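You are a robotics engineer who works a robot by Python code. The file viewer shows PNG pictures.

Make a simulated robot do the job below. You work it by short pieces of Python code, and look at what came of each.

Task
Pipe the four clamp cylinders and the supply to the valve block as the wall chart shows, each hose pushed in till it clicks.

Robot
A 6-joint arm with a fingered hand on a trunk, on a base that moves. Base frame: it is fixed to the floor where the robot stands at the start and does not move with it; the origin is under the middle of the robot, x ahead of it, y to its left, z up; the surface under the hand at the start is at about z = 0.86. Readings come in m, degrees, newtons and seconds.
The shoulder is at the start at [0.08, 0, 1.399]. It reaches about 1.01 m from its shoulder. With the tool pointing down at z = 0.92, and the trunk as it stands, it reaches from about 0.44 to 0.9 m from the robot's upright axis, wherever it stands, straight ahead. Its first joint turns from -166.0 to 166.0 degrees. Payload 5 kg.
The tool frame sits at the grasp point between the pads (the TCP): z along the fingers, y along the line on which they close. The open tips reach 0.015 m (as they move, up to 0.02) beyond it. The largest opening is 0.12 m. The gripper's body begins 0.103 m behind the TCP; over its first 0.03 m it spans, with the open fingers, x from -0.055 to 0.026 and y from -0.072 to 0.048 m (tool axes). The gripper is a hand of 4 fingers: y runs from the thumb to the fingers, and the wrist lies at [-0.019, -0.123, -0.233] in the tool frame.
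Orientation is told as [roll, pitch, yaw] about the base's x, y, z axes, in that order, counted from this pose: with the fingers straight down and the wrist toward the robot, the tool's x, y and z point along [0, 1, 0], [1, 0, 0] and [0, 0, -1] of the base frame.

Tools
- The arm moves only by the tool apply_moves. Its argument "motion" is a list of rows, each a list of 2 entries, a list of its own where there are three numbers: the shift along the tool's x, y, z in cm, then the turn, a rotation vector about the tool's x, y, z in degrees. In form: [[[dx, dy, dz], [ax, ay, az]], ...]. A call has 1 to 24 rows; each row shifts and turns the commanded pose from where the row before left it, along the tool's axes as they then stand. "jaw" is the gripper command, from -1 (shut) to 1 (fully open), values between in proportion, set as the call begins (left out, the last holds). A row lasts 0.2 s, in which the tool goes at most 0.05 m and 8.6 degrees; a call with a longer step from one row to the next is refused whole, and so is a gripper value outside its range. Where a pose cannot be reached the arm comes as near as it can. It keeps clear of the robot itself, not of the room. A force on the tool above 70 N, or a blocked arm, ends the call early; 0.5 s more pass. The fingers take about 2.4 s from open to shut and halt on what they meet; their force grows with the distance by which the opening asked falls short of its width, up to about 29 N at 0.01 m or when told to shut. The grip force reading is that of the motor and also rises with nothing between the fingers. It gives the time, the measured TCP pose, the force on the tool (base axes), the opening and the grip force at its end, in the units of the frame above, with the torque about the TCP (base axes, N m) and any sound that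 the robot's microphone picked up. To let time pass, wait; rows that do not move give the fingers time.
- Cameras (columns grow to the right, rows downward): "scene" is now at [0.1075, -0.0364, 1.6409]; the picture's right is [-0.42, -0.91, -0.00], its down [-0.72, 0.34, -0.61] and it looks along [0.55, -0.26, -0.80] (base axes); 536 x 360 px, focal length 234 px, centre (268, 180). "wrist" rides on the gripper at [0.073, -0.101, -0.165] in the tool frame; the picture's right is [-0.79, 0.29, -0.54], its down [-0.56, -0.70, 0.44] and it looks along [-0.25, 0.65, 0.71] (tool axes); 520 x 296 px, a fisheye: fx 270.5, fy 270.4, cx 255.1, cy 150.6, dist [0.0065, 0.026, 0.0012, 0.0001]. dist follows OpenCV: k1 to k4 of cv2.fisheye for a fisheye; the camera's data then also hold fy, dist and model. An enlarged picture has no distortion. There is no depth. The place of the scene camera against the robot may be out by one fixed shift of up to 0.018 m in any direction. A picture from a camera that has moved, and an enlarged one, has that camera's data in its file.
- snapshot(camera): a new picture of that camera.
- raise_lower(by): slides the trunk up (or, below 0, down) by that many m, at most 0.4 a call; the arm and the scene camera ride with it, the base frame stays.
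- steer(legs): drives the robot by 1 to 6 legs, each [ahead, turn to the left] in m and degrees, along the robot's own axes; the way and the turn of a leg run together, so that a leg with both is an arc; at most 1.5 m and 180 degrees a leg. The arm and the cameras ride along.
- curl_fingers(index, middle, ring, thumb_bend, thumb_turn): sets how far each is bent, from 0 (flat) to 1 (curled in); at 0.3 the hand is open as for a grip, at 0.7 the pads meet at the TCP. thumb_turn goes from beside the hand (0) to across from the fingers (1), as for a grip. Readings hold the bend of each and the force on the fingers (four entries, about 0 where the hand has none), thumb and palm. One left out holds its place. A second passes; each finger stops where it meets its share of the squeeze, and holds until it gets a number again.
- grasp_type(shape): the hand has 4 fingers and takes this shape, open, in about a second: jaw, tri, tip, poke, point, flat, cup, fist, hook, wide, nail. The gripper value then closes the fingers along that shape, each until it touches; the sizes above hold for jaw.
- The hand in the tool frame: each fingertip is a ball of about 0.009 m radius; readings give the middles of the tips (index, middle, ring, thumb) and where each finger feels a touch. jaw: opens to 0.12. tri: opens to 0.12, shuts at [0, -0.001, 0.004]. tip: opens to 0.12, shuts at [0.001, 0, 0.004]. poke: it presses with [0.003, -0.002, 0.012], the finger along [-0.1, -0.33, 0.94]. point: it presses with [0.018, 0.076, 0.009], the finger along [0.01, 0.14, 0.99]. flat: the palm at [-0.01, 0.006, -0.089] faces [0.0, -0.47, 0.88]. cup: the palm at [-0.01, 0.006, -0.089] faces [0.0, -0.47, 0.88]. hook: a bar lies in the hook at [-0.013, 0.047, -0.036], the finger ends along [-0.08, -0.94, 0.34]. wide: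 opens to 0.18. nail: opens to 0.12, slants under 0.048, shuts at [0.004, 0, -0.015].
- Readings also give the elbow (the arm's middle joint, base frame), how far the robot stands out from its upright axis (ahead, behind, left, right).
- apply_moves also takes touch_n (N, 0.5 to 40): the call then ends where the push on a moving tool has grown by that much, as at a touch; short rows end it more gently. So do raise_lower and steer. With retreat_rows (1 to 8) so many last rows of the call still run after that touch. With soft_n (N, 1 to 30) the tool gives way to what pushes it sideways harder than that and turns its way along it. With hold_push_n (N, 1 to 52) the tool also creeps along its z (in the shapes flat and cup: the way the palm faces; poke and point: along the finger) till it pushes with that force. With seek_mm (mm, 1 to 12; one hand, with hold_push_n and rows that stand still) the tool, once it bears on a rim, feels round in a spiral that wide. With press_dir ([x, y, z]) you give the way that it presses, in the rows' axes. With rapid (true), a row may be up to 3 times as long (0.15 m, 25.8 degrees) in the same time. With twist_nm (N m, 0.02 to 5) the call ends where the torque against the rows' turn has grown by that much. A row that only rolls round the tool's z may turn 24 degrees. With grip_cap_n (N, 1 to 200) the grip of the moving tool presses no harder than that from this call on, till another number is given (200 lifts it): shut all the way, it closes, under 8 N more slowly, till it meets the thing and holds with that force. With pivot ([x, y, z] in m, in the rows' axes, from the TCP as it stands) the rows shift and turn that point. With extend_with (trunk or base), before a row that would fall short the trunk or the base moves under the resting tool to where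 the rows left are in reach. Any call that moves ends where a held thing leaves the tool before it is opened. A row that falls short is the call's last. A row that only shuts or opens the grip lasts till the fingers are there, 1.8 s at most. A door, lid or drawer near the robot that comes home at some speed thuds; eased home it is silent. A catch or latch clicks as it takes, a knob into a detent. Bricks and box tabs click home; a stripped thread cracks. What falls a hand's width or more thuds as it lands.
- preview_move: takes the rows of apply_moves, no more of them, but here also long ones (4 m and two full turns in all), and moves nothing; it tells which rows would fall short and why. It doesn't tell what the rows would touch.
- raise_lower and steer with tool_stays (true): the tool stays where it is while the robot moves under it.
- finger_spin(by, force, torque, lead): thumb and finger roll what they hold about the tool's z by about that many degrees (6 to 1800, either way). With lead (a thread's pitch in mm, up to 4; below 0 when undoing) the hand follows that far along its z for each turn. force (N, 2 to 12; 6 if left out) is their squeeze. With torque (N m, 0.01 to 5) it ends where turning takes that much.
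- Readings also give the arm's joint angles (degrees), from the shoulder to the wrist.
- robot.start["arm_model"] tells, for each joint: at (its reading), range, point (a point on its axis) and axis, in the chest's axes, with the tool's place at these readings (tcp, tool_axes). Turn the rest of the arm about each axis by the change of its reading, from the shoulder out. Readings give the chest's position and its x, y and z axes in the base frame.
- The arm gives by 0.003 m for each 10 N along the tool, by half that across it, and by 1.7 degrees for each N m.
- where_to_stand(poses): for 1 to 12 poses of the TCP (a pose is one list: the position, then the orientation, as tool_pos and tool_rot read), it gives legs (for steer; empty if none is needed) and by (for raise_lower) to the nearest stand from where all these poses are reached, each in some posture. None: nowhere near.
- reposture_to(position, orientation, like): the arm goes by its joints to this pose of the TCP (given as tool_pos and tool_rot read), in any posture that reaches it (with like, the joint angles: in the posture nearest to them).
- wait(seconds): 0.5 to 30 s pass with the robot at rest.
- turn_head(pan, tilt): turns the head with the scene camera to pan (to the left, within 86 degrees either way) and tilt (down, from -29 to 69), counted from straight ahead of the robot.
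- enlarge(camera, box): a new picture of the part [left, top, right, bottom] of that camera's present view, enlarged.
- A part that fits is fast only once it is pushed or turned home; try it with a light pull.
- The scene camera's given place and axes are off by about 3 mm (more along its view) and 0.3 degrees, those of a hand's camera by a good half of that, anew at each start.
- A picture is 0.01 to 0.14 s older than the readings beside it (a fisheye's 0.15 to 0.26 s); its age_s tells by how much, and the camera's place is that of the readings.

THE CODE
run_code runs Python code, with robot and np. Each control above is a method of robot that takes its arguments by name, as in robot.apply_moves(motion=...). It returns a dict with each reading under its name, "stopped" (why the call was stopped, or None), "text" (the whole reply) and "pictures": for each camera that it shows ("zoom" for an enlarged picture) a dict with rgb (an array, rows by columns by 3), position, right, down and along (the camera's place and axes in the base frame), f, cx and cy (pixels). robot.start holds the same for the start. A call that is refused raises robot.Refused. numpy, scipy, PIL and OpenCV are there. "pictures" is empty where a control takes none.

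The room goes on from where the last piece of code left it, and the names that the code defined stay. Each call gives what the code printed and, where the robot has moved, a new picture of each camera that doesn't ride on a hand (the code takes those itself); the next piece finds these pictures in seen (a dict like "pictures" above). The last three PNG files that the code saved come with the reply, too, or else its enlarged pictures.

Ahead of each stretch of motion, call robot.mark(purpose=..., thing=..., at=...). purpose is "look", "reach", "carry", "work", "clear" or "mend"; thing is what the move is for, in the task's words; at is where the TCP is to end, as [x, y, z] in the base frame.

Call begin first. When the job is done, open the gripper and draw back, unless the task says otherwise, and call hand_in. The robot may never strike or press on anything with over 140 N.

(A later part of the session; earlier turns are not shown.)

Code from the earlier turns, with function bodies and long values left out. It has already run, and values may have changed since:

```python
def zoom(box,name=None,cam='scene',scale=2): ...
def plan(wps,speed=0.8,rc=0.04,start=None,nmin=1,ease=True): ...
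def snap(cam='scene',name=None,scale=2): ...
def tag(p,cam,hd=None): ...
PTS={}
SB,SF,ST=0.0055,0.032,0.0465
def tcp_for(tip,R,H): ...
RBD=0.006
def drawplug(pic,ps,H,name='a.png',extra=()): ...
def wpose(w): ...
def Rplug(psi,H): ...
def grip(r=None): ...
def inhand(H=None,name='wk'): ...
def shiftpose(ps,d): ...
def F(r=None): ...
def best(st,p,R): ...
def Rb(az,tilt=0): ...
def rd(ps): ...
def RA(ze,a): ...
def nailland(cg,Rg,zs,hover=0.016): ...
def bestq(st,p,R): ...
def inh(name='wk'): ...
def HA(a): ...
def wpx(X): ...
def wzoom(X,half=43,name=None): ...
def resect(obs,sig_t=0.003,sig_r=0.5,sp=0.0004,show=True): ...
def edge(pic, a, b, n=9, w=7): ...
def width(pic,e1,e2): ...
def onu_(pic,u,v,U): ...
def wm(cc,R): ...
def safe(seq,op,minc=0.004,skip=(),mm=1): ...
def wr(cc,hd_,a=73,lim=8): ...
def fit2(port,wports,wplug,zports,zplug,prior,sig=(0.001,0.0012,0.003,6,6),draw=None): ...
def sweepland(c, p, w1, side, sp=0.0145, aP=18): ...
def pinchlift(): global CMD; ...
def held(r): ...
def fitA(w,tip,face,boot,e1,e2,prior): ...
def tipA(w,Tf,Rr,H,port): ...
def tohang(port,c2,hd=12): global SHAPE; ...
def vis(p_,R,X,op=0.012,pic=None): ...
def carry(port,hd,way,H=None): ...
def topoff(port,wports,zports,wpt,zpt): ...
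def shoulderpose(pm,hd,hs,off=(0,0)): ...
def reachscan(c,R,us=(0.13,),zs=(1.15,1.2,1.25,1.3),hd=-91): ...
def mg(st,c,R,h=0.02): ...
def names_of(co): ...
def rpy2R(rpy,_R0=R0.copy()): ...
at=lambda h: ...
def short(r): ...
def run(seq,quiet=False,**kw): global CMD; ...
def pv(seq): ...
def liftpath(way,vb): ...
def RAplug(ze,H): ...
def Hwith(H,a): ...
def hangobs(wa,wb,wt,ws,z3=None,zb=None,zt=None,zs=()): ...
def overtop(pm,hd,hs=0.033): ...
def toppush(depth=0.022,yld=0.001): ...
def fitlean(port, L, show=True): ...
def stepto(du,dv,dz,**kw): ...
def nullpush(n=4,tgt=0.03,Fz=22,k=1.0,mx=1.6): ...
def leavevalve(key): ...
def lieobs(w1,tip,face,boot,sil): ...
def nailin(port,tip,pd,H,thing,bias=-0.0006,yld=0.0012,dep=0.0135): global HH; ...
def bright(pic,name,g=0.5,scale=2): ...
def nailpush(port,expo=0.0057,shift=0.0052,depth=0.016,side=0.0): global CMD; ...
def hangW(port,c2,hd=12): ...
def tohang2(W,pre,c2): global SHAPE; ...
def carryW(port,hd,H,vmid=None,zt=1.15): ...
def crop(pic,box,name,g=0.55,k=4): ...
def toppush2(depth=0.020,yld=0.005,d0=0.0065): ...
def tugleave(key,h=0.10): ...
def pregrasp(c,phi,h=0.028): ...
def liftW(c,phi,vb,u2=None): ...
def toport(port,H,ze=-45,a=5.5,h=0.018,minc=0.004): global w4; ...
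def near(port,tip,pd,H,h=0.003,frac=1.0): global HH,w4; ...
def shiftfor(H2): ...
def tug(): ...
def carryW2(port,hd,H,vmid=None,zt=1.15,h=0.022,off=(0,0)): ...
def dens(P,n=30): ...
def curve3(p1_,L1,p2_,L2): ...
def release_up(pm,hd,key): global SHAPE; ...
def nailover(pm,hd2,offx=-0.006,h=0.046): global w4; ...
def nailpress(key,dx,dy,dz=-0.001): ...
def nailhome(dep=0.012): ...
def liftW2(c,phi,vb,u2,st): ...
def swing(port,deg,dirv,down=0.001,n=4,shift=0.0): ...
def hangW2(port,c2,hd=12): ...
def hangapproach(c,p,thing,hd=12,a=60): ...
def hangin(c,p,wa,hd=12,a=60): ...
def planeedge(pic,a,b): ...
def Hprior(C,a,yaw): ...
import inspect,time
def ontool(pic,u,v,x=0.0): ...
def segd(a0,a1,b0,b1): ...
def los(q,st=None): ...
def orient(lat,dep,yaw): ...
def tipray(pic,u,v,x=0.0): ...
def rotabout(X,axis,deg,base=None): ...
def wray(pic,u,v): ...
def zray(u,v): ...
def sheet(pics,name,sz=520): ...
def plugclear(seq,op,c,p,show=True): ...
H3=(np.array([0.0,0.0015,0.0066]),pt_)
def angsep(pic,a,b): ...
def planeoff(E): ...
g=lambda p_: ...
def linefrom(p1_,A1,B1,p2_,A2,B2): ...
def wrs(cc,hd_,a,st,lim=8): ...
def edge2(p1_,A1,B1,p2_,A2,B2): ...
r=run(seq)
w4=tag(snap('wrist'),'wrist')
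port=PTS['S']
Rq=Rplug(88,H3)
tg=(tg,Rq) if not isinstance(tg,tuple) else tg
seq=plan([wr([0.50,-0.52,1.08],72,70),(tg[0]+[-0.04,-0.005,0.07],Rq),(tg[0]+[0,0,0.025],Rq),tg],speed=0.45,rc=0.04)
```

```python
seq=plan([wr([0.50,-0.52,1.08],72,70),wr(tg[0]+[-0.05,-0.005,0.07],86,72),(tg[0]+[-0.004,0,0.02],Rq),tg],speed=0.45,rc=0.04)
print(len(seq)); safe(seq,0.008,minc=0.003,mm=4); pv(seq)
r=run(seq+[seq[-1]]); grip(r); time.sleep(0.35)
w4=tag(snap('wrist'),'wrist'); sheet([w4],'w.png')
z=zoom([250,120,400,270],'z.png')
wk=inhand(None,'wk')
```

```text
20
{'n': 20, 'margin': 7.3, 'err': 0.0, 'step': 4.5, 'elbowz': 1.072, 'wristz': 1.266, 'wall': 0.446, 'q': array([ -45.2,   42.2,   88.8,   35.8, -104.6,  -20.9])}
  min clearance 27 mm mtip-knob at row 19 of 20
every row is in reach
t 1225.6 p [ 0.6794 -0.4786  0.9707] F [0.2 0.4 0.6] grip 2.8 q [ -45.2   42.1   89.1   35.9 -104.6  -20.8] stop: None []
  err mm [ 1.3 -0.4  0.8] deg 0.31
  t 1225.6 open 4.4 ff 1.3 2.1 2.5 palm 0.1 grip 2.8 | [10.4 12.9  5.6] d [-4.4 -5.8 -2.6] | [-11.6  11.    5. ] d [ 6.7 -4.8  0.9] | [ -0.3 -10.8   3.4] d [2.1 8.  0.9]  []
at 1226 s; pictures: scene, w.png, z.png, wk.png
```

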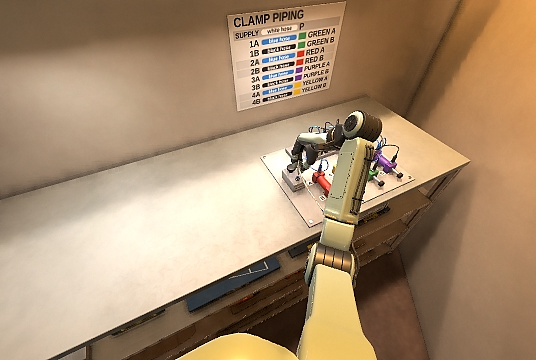

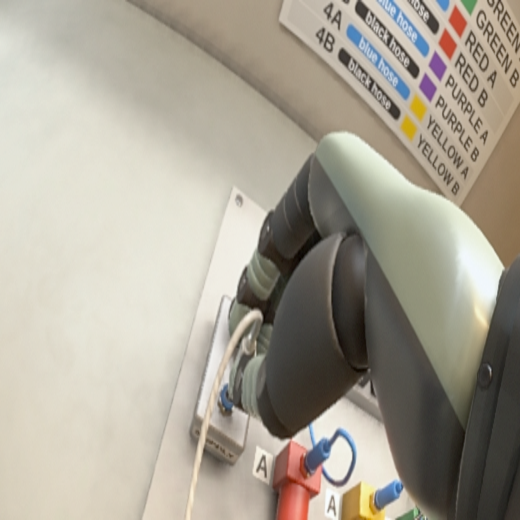

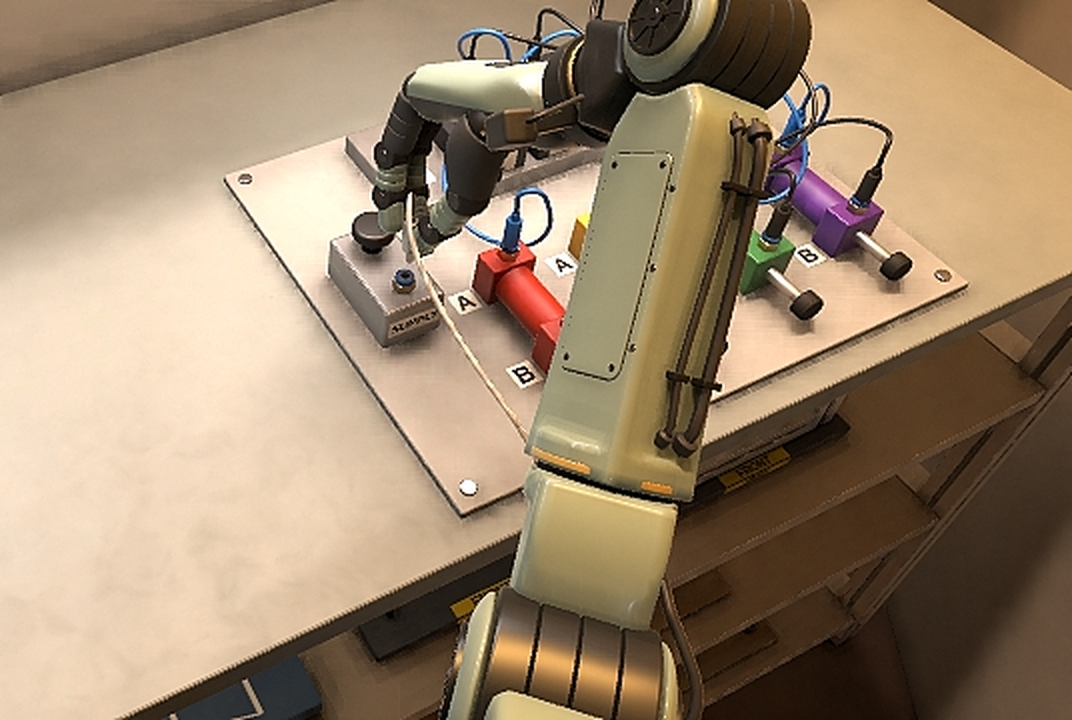

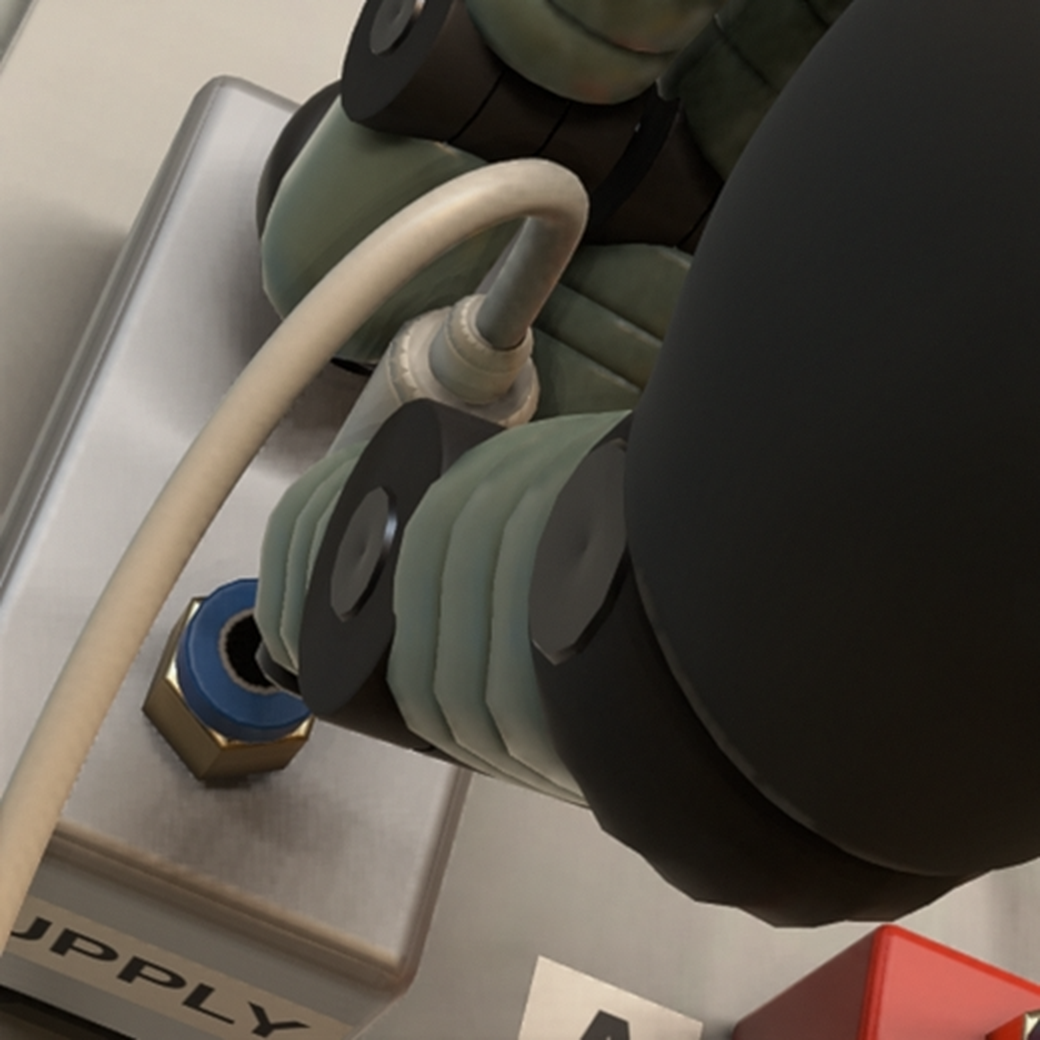

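```python
print([k for k in PTS]); 
print(wpx(PTS['rAtop']),wpx(PTS['yAtop']),wpx(PTS['screwBL']))
wa=wzoom(PTS['rAtop'],43); wb=wzoom(PTS['screwBL'],43)
sheet([wa,wb],'w.png')
zk=tag(zoom([277,140,337,200],'zk.png'),'scene')
print(zk['rgb'].shape)
drawplug(wk,wpose(wk),H3,'wko.png')
```

```text
['1A', '1B', '2A', '2B', '3A', '3B', '4A', '4B', 'P', 'S', 'b4a_boot', 'b4a_tip', 'b4b_boot', 'b4b_tip', 'gA', 'gB', 'labA', 'labB', 'pA', 'pB', 'rA', 'rB', 'screwBL', 'screwFL', 'yA', 'yB', 'c_boot', 'c_tip', 'Stop', 'Ptop', '1Atop', '1Btop', '2Atop', '2Btop', '3Atop', '3Btop', '4Atop', '4Btop', 'rAtop', 'rBtop', 'yAtop', 'yBtop', 'gAtop', 'gBtop', 'pAtop', 'pBtop']
[329.2452 251.4827] [400.9851 275.1507] [238.5465 112.5927]
(360, 536, 3)
at 1226 s; pictures: w.png, zk.png, wko.png
```

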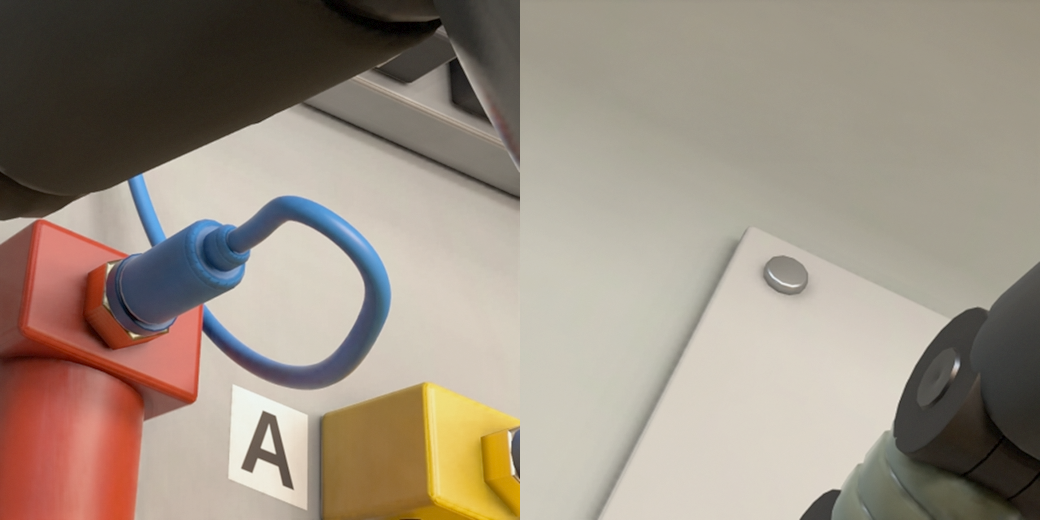

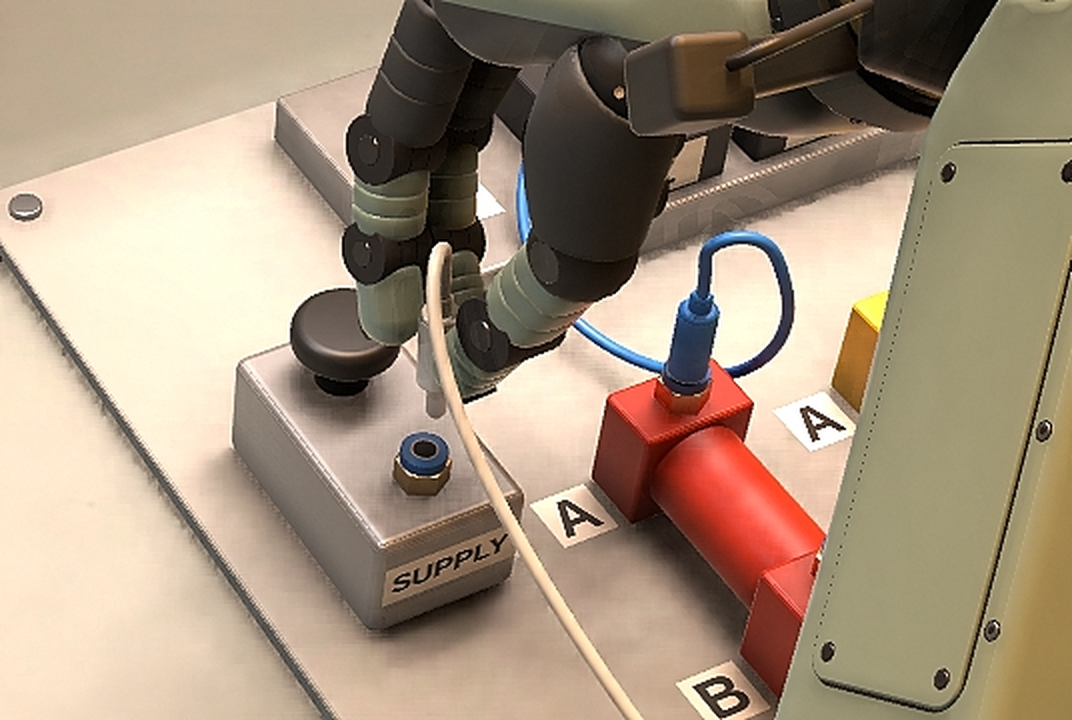

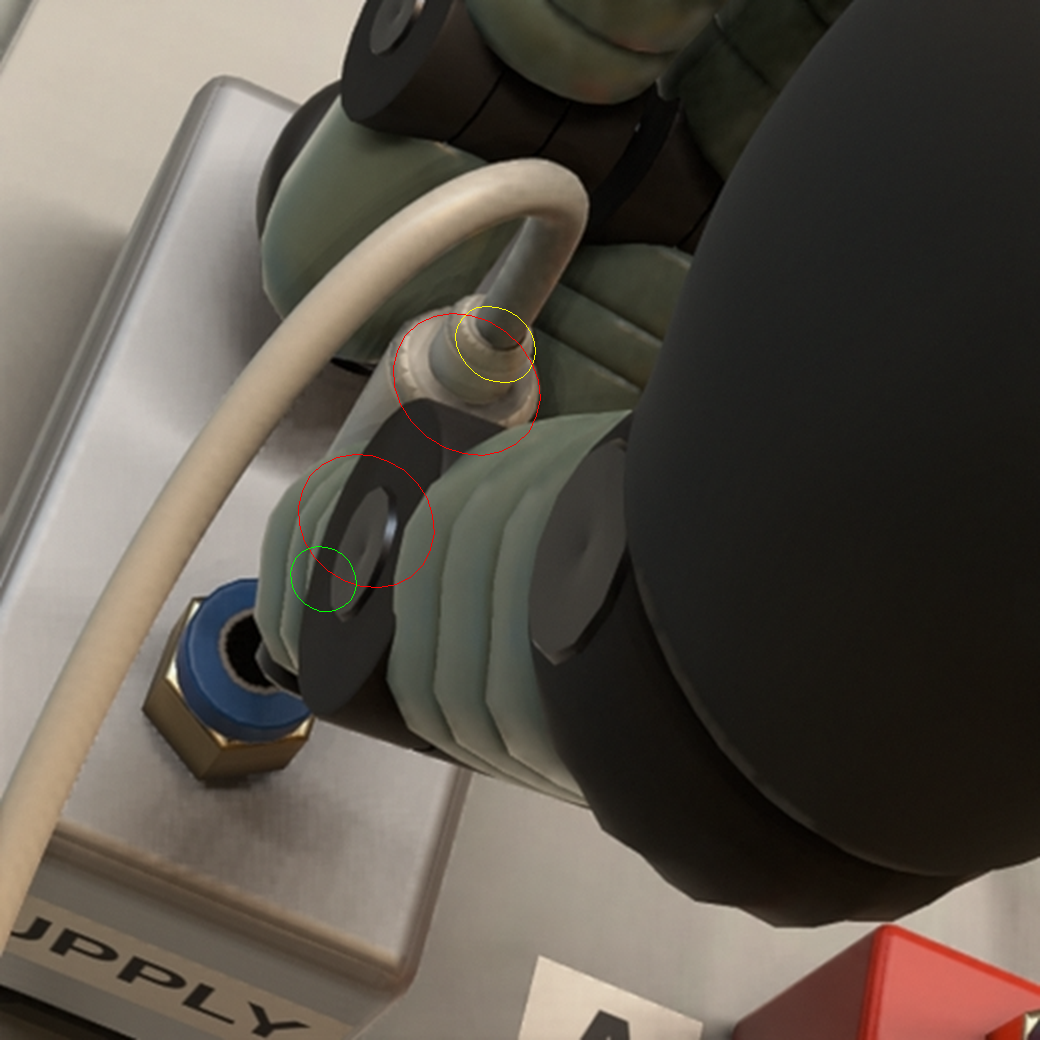

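```python
zk2=tag(zoom([285,160,315,190],'zk2.png'),'scene')
crop(wk,[300,250,600,550],'c1.png',0.8,3)
crop(wk,[130,540,370,780],'c2.png',0.8,4)
```

```text
at 1226 s; pictures: zk2.png, c1.png, c2.png
```

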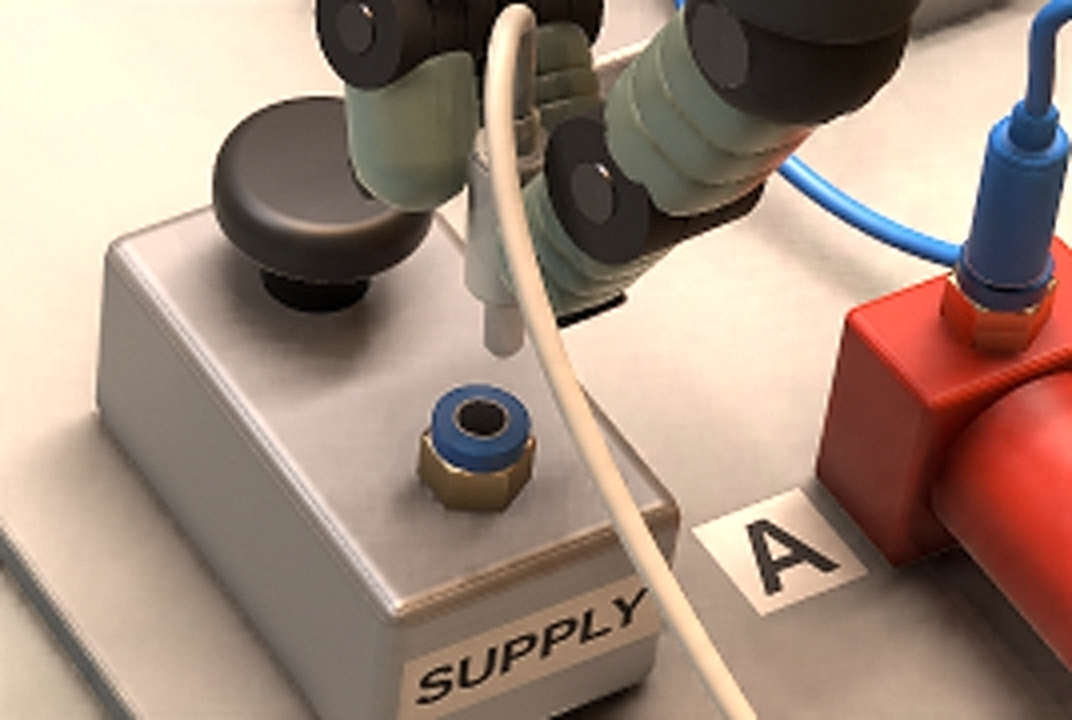

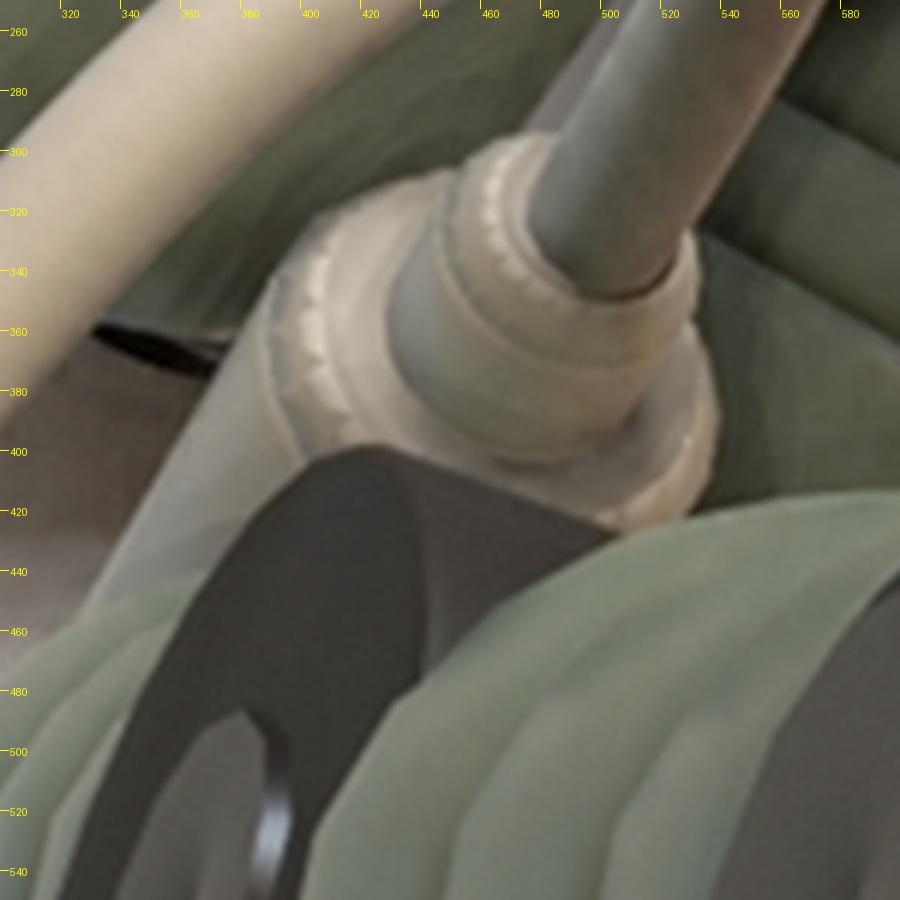

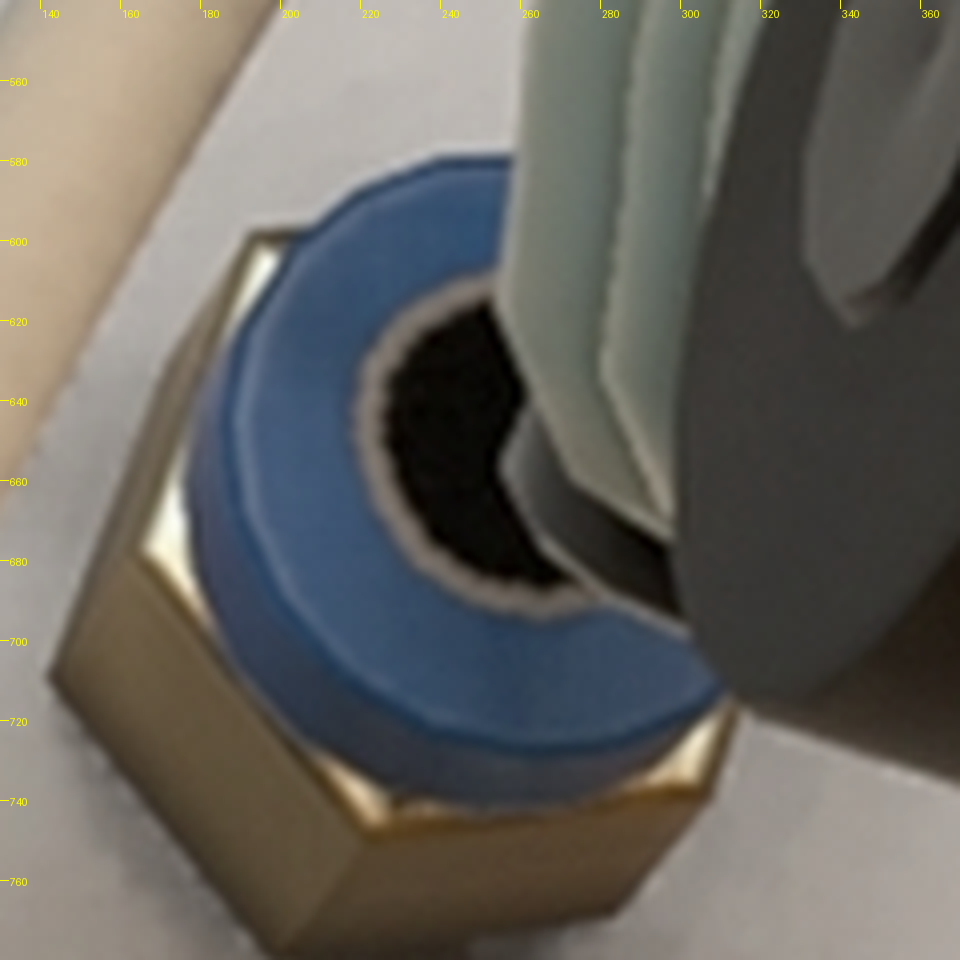

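```python
wports=[(wk,'S',262,652),(wa,'rAtop',2*236,2*241),(wb,'screwBL',2*(787-520),2*273)]
wpl=[(wk,'pt',499,325,0.0),(wk,'pt',464,372,0.0068),(wk,'sil',388,345,RBD),(wk,'sil',360,393,RBD),(wk,'sil',330,447,RBD)]
zports=[(zk2,'S',482,418),(zk2,'rAtop',1036,110),(zk,'screwBL',26,204)]
zpl=[(zk2,'pt',504,342,ST-0.0005),(zk2,'sil',470,175,RBD),(zk2,'sil',467,270,RBD),(zk2,'sil',485,325,0.00285),(zk2,'sil',523,325,0.00285)]
H,tip,pd=fit2(port,wports,wpl,zports,zpl,H3,sig=(0.001,0.0012,0.003,5,6),draw=zk2)
drawplug(wk,wpose(wk),H,'wko.png')
```

```text
cam shift mm [0.4 1.  2.9] sd [0.9 1.4 1.4] rot deg [0.11 0.18 0.07] res [0.3 0.2 0.1]
cam shift mm [0.1 1.2 1.3] sd [1.2 1.5 1.5] rot deg [-0.03  0.16  0.18] res [0.4 0.5 0.3]
C [0.0002 0.0021 0.0067] a 74.5 yaw -4.9 maxres 0.8 tip-port [-1.7 -1.2 16.6] sd [0.7 0.5 0.8] dir [-0.0587 -0.0222 -0.998 ]
at 1226 s; pictures: zko.png, wko.png
```

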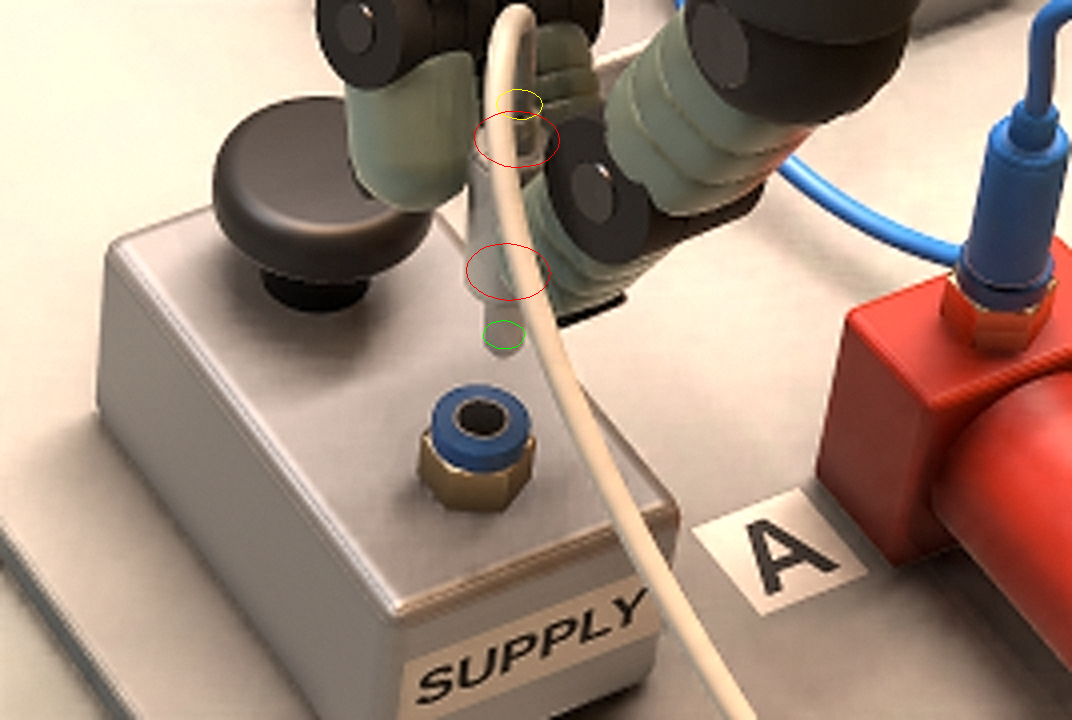

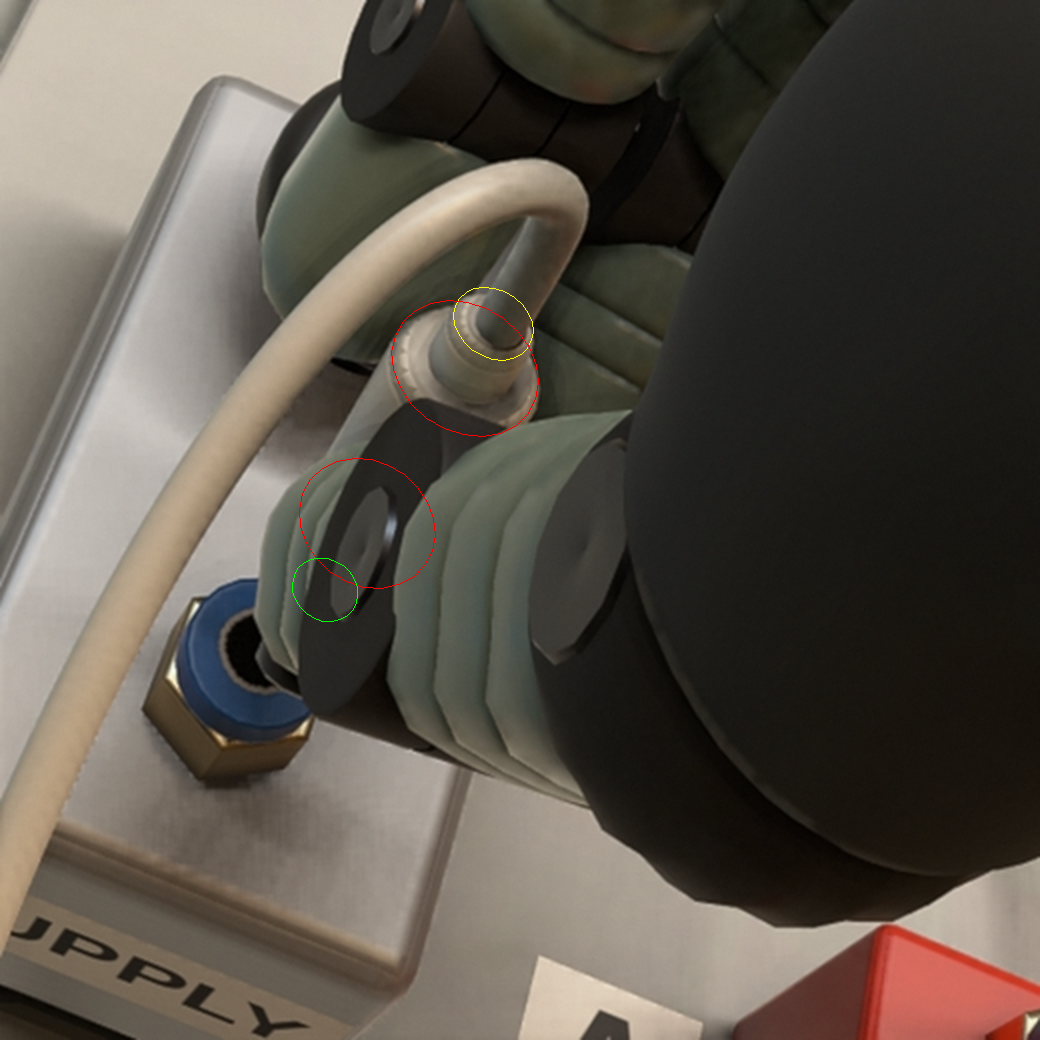

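```python
crop(zk2,[420,60,600,380],'c1.png',0.8,3)
crop(zk2,[930,60,1072,380],'c2.png',0.8,3)
```

```text
at 1226 s; pictures: c1.png, c2.png
```

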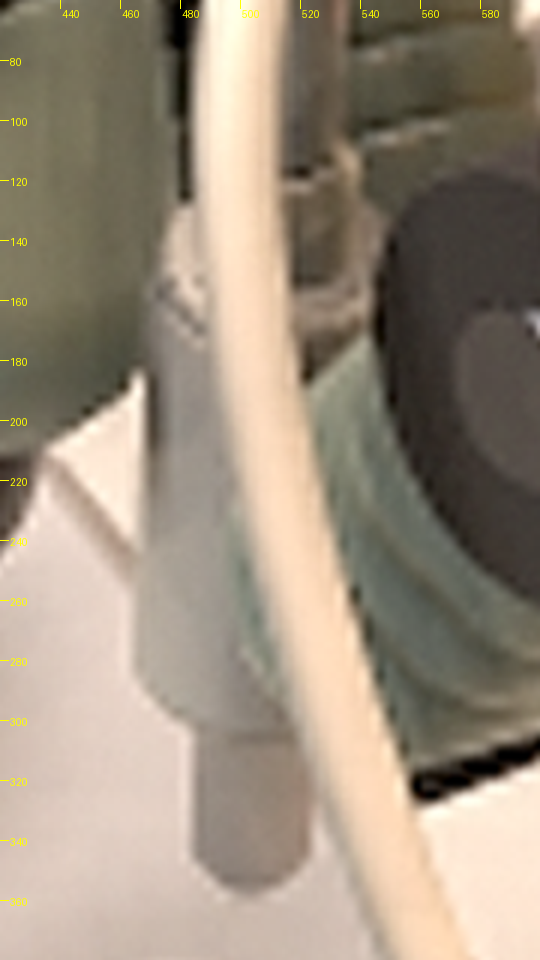

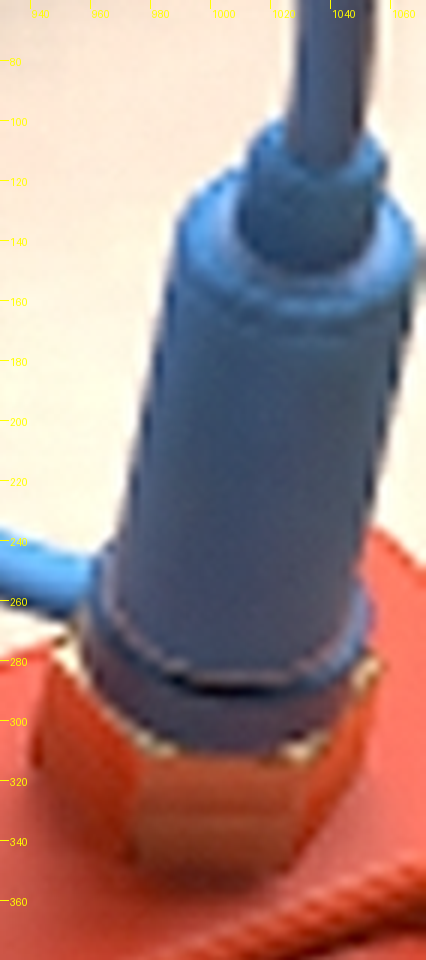

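```python
zports=[(zk2,'S',482,418),(zk2,'rAtop',1037,108),(zk,'screwBL',26,204)]
zpl=[(zk2,'pt',503.5,341,ST-0.0005),(zk2,'pt',517,110,0.0),(zk2,'pt',505,276,SF-0.0003),(zk2,'sil',469,175,RBD),(zk2,'sil',464,270,RBD),(zk2,'sil',484,325,0.00285),(zk2,'sil',524,325,0.00285)]
H,tip,pd=fit2(port,wports,wpl,zports,zpl,H3,sig=(0.001,0.0012,0.003,5,6),draw=zk2)
drawplug(wk,wpose(wk),H,'wko.png')
```

```text
cam shift mm [0.4 1.  2.9] sd [0.9 1.4 1.4] rot deg [0.11 0.18 0.07] res [0.3 0.2 0.1]
cam shift mm [0.2 1.1 1. ] sd [1.2 1.5 1.5] rot deg [0.   0.14 0.16] res [0.3 0.4 0.3]
C [-0.0002  0.0027  0.0079] a 74.3 yaw -4.7 maxres 1.0 tip-port [-1.  -1.5 15.3] sd [0.6 0.4 0.6] dir [-0.0565 -0.0274 -0.998 ]
at 1226 s; pictures: zko.png, wko.png
```

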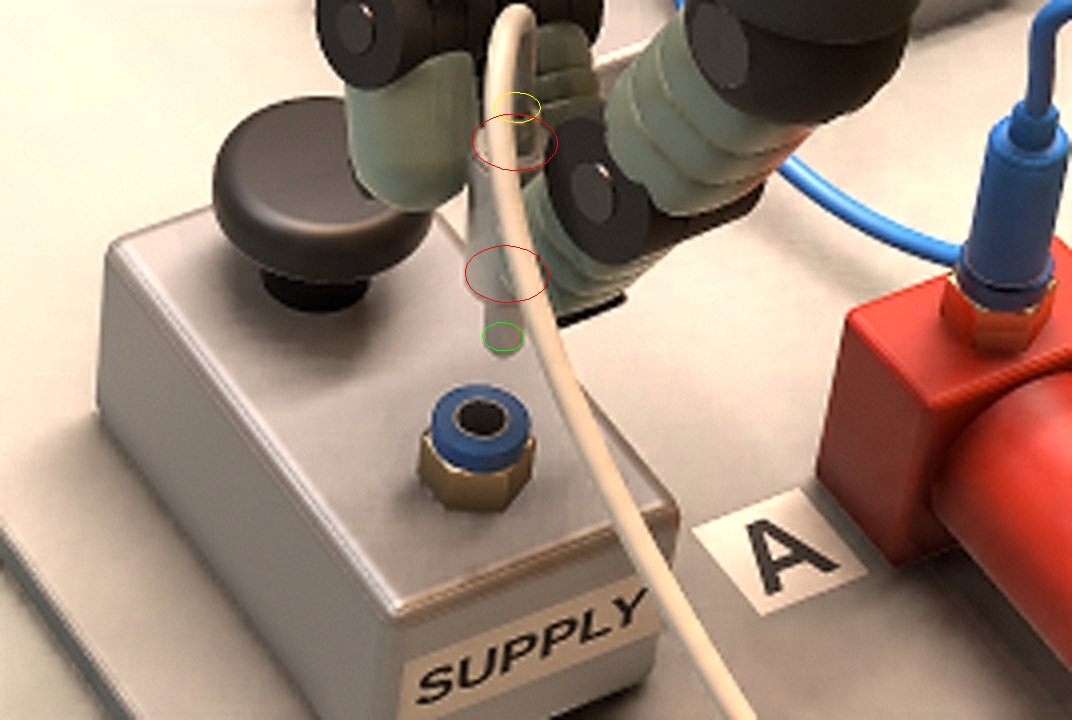

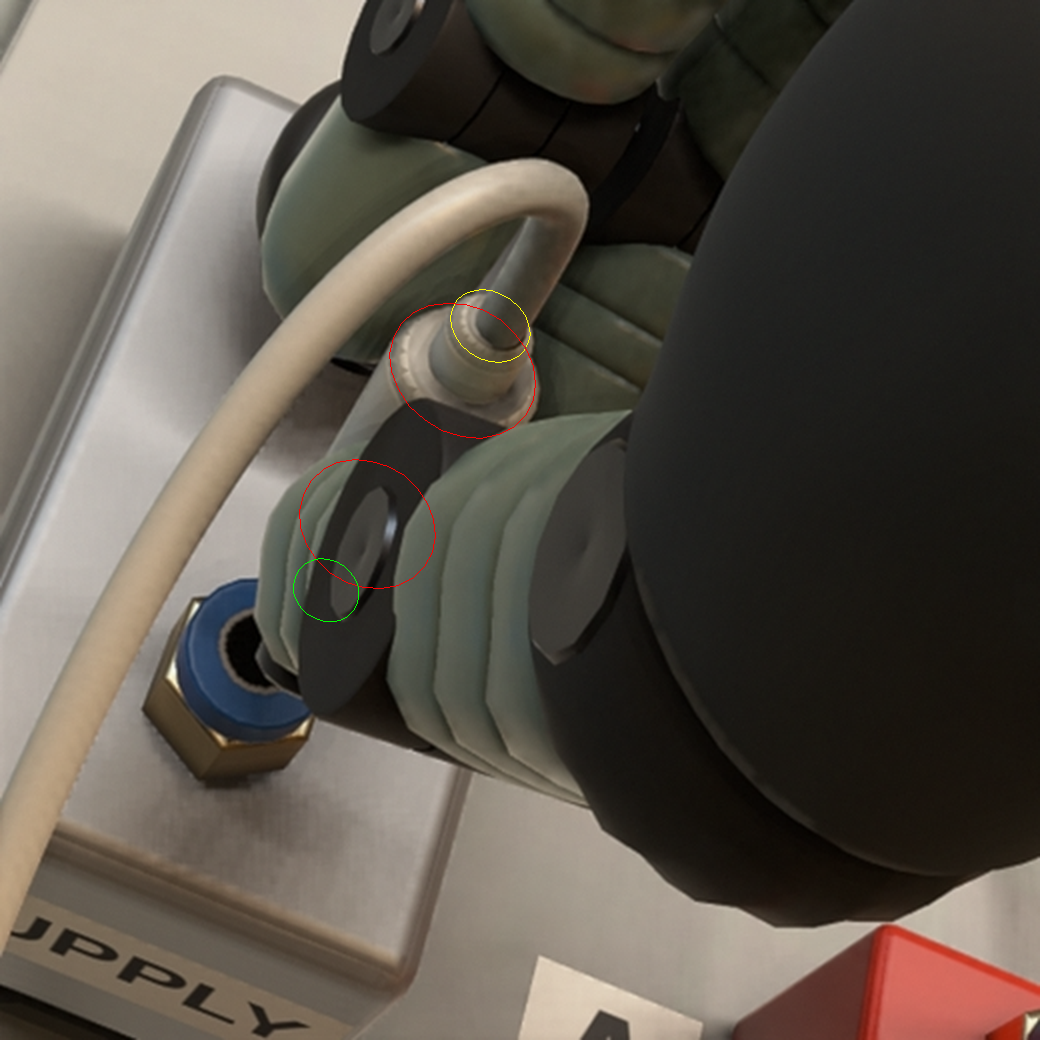

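```python
r=near(port,tip,pd,H,h=0.003,frac=0.8)
wk=inhand(None,'wk'); wa=wzoom(PTS['rAtop'],43); wb=wzoom(PTS['screwBL'],43)
sheet([wa,wb],'w.png')
zk2=tag(zoom([285,160,315,190],'zk2.png'),'scene'); zk=tag(zoom([277,140,337,200]),'scene')
```

```text
{'n': 2, 'margin': 11.9, 'err': 0.0, 'step': 1.5, 'elbowz': 1.064, 'wristz': 1.178, 'wall': 0.569, 'q': array([ -44.2,   40. ,   89.1,   38.4, -101.8,  -21.8])}
  min clearance 19 mm mtip-knob at row 1 of 2
t 1227.0 p [ 0.6777 -0.4783  0.9598] F [ 0.9 -0.6 -0.5] grip 3.0 q [ -44.2   40.1   89.3   38.2 -101.8  -21.8] stop: None []
  err mm [ 0.2 -0.9  2.3] deg 0.34
  t 1227.0 open 4.4 ff 1.2 2.0 2.5 palm 0.1 grip 3.0 | [10.4 12.9  5.6] d [-3.9 -5.4 -2.6] | [-11.6  11.    5. ] d [ 6.2 -5.   1.5] | [ -0.3 -10.8   3.4] d [1.1 7.6 1.5]  []
at 1228 s; pictures: scene, wk.png, w.png, zk2.png
```

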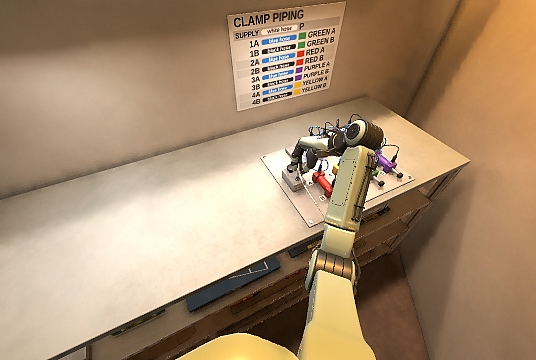

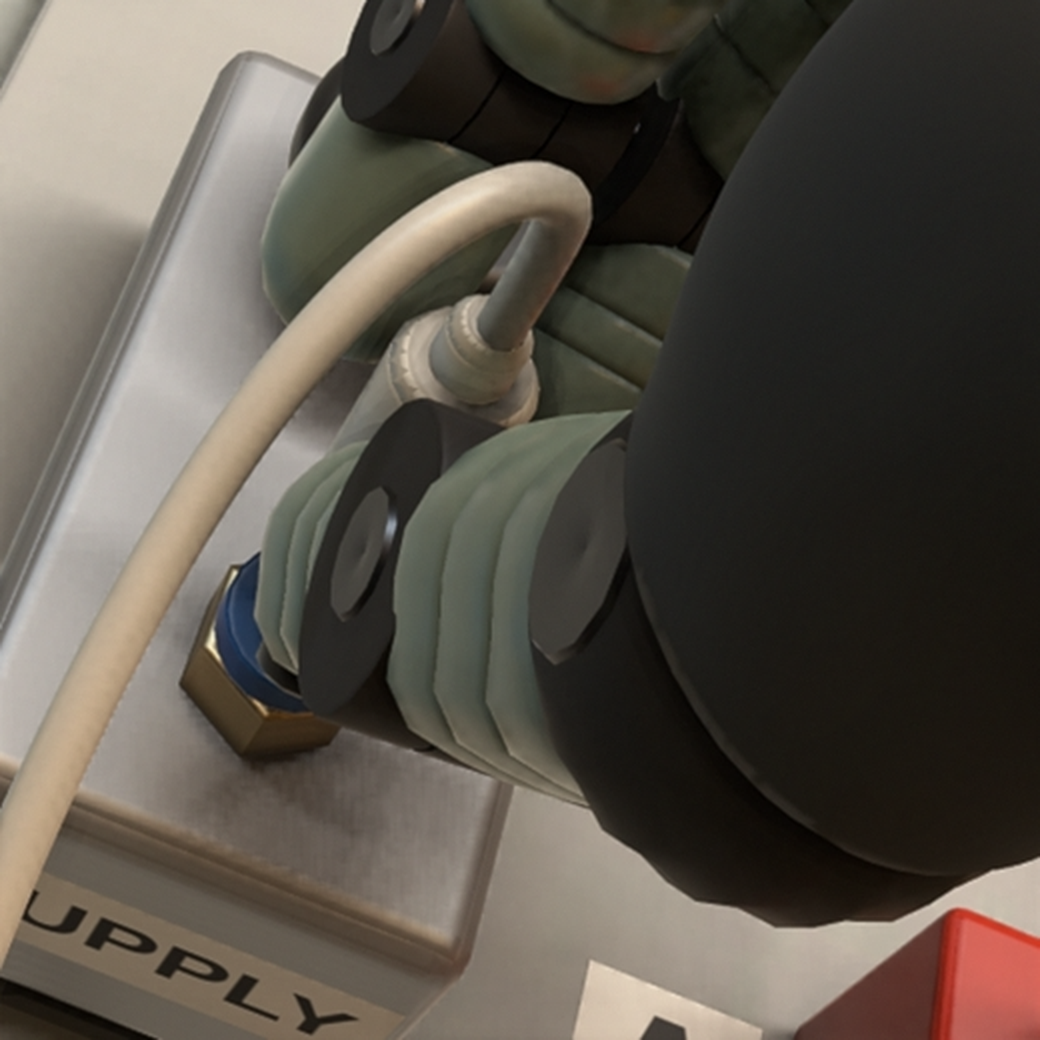

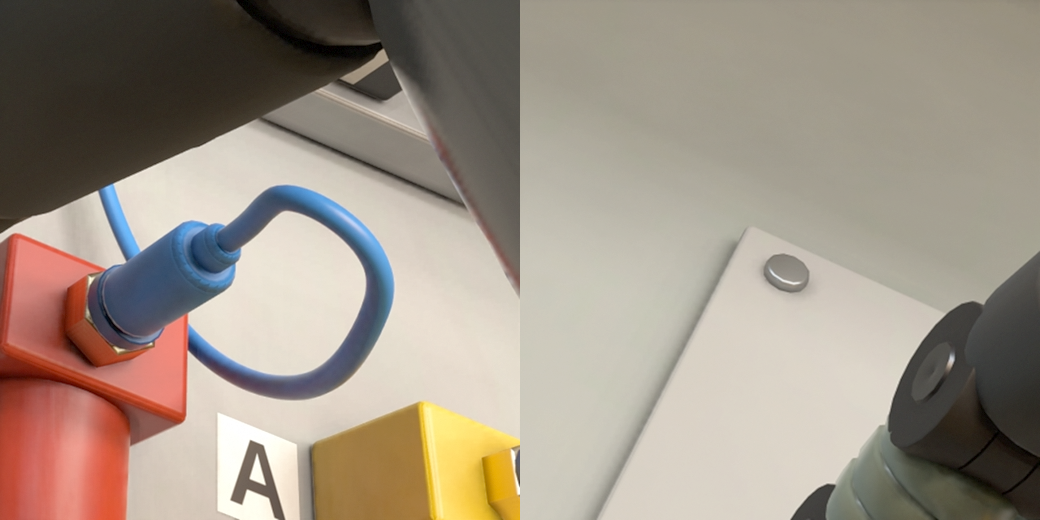

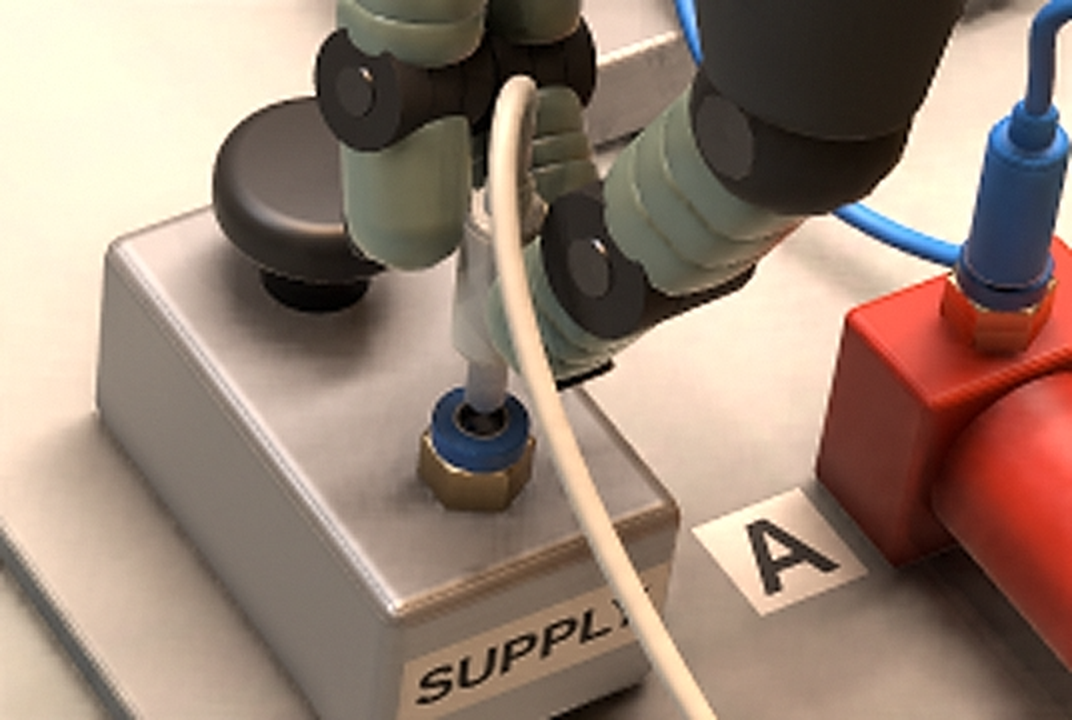

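```python
crop(zk2,[400,150,580,470],'c1.png',0.8,3)
crop(wk,[160,520,400,760],'c2.png',0.7,4)
# predicted collar outline
def ring(pic,c,r,n=36): 
    pts=[c+r*np.array([np.cos(t),np.sin(t),0]) for t in np.linspace(0,2*np.pi,n+1)]; return [(a,b,'yellow') for a,b in zip(pts,pts[1:])]
```

```text
at 1228 s; pictures: c1.png, c2.png
```

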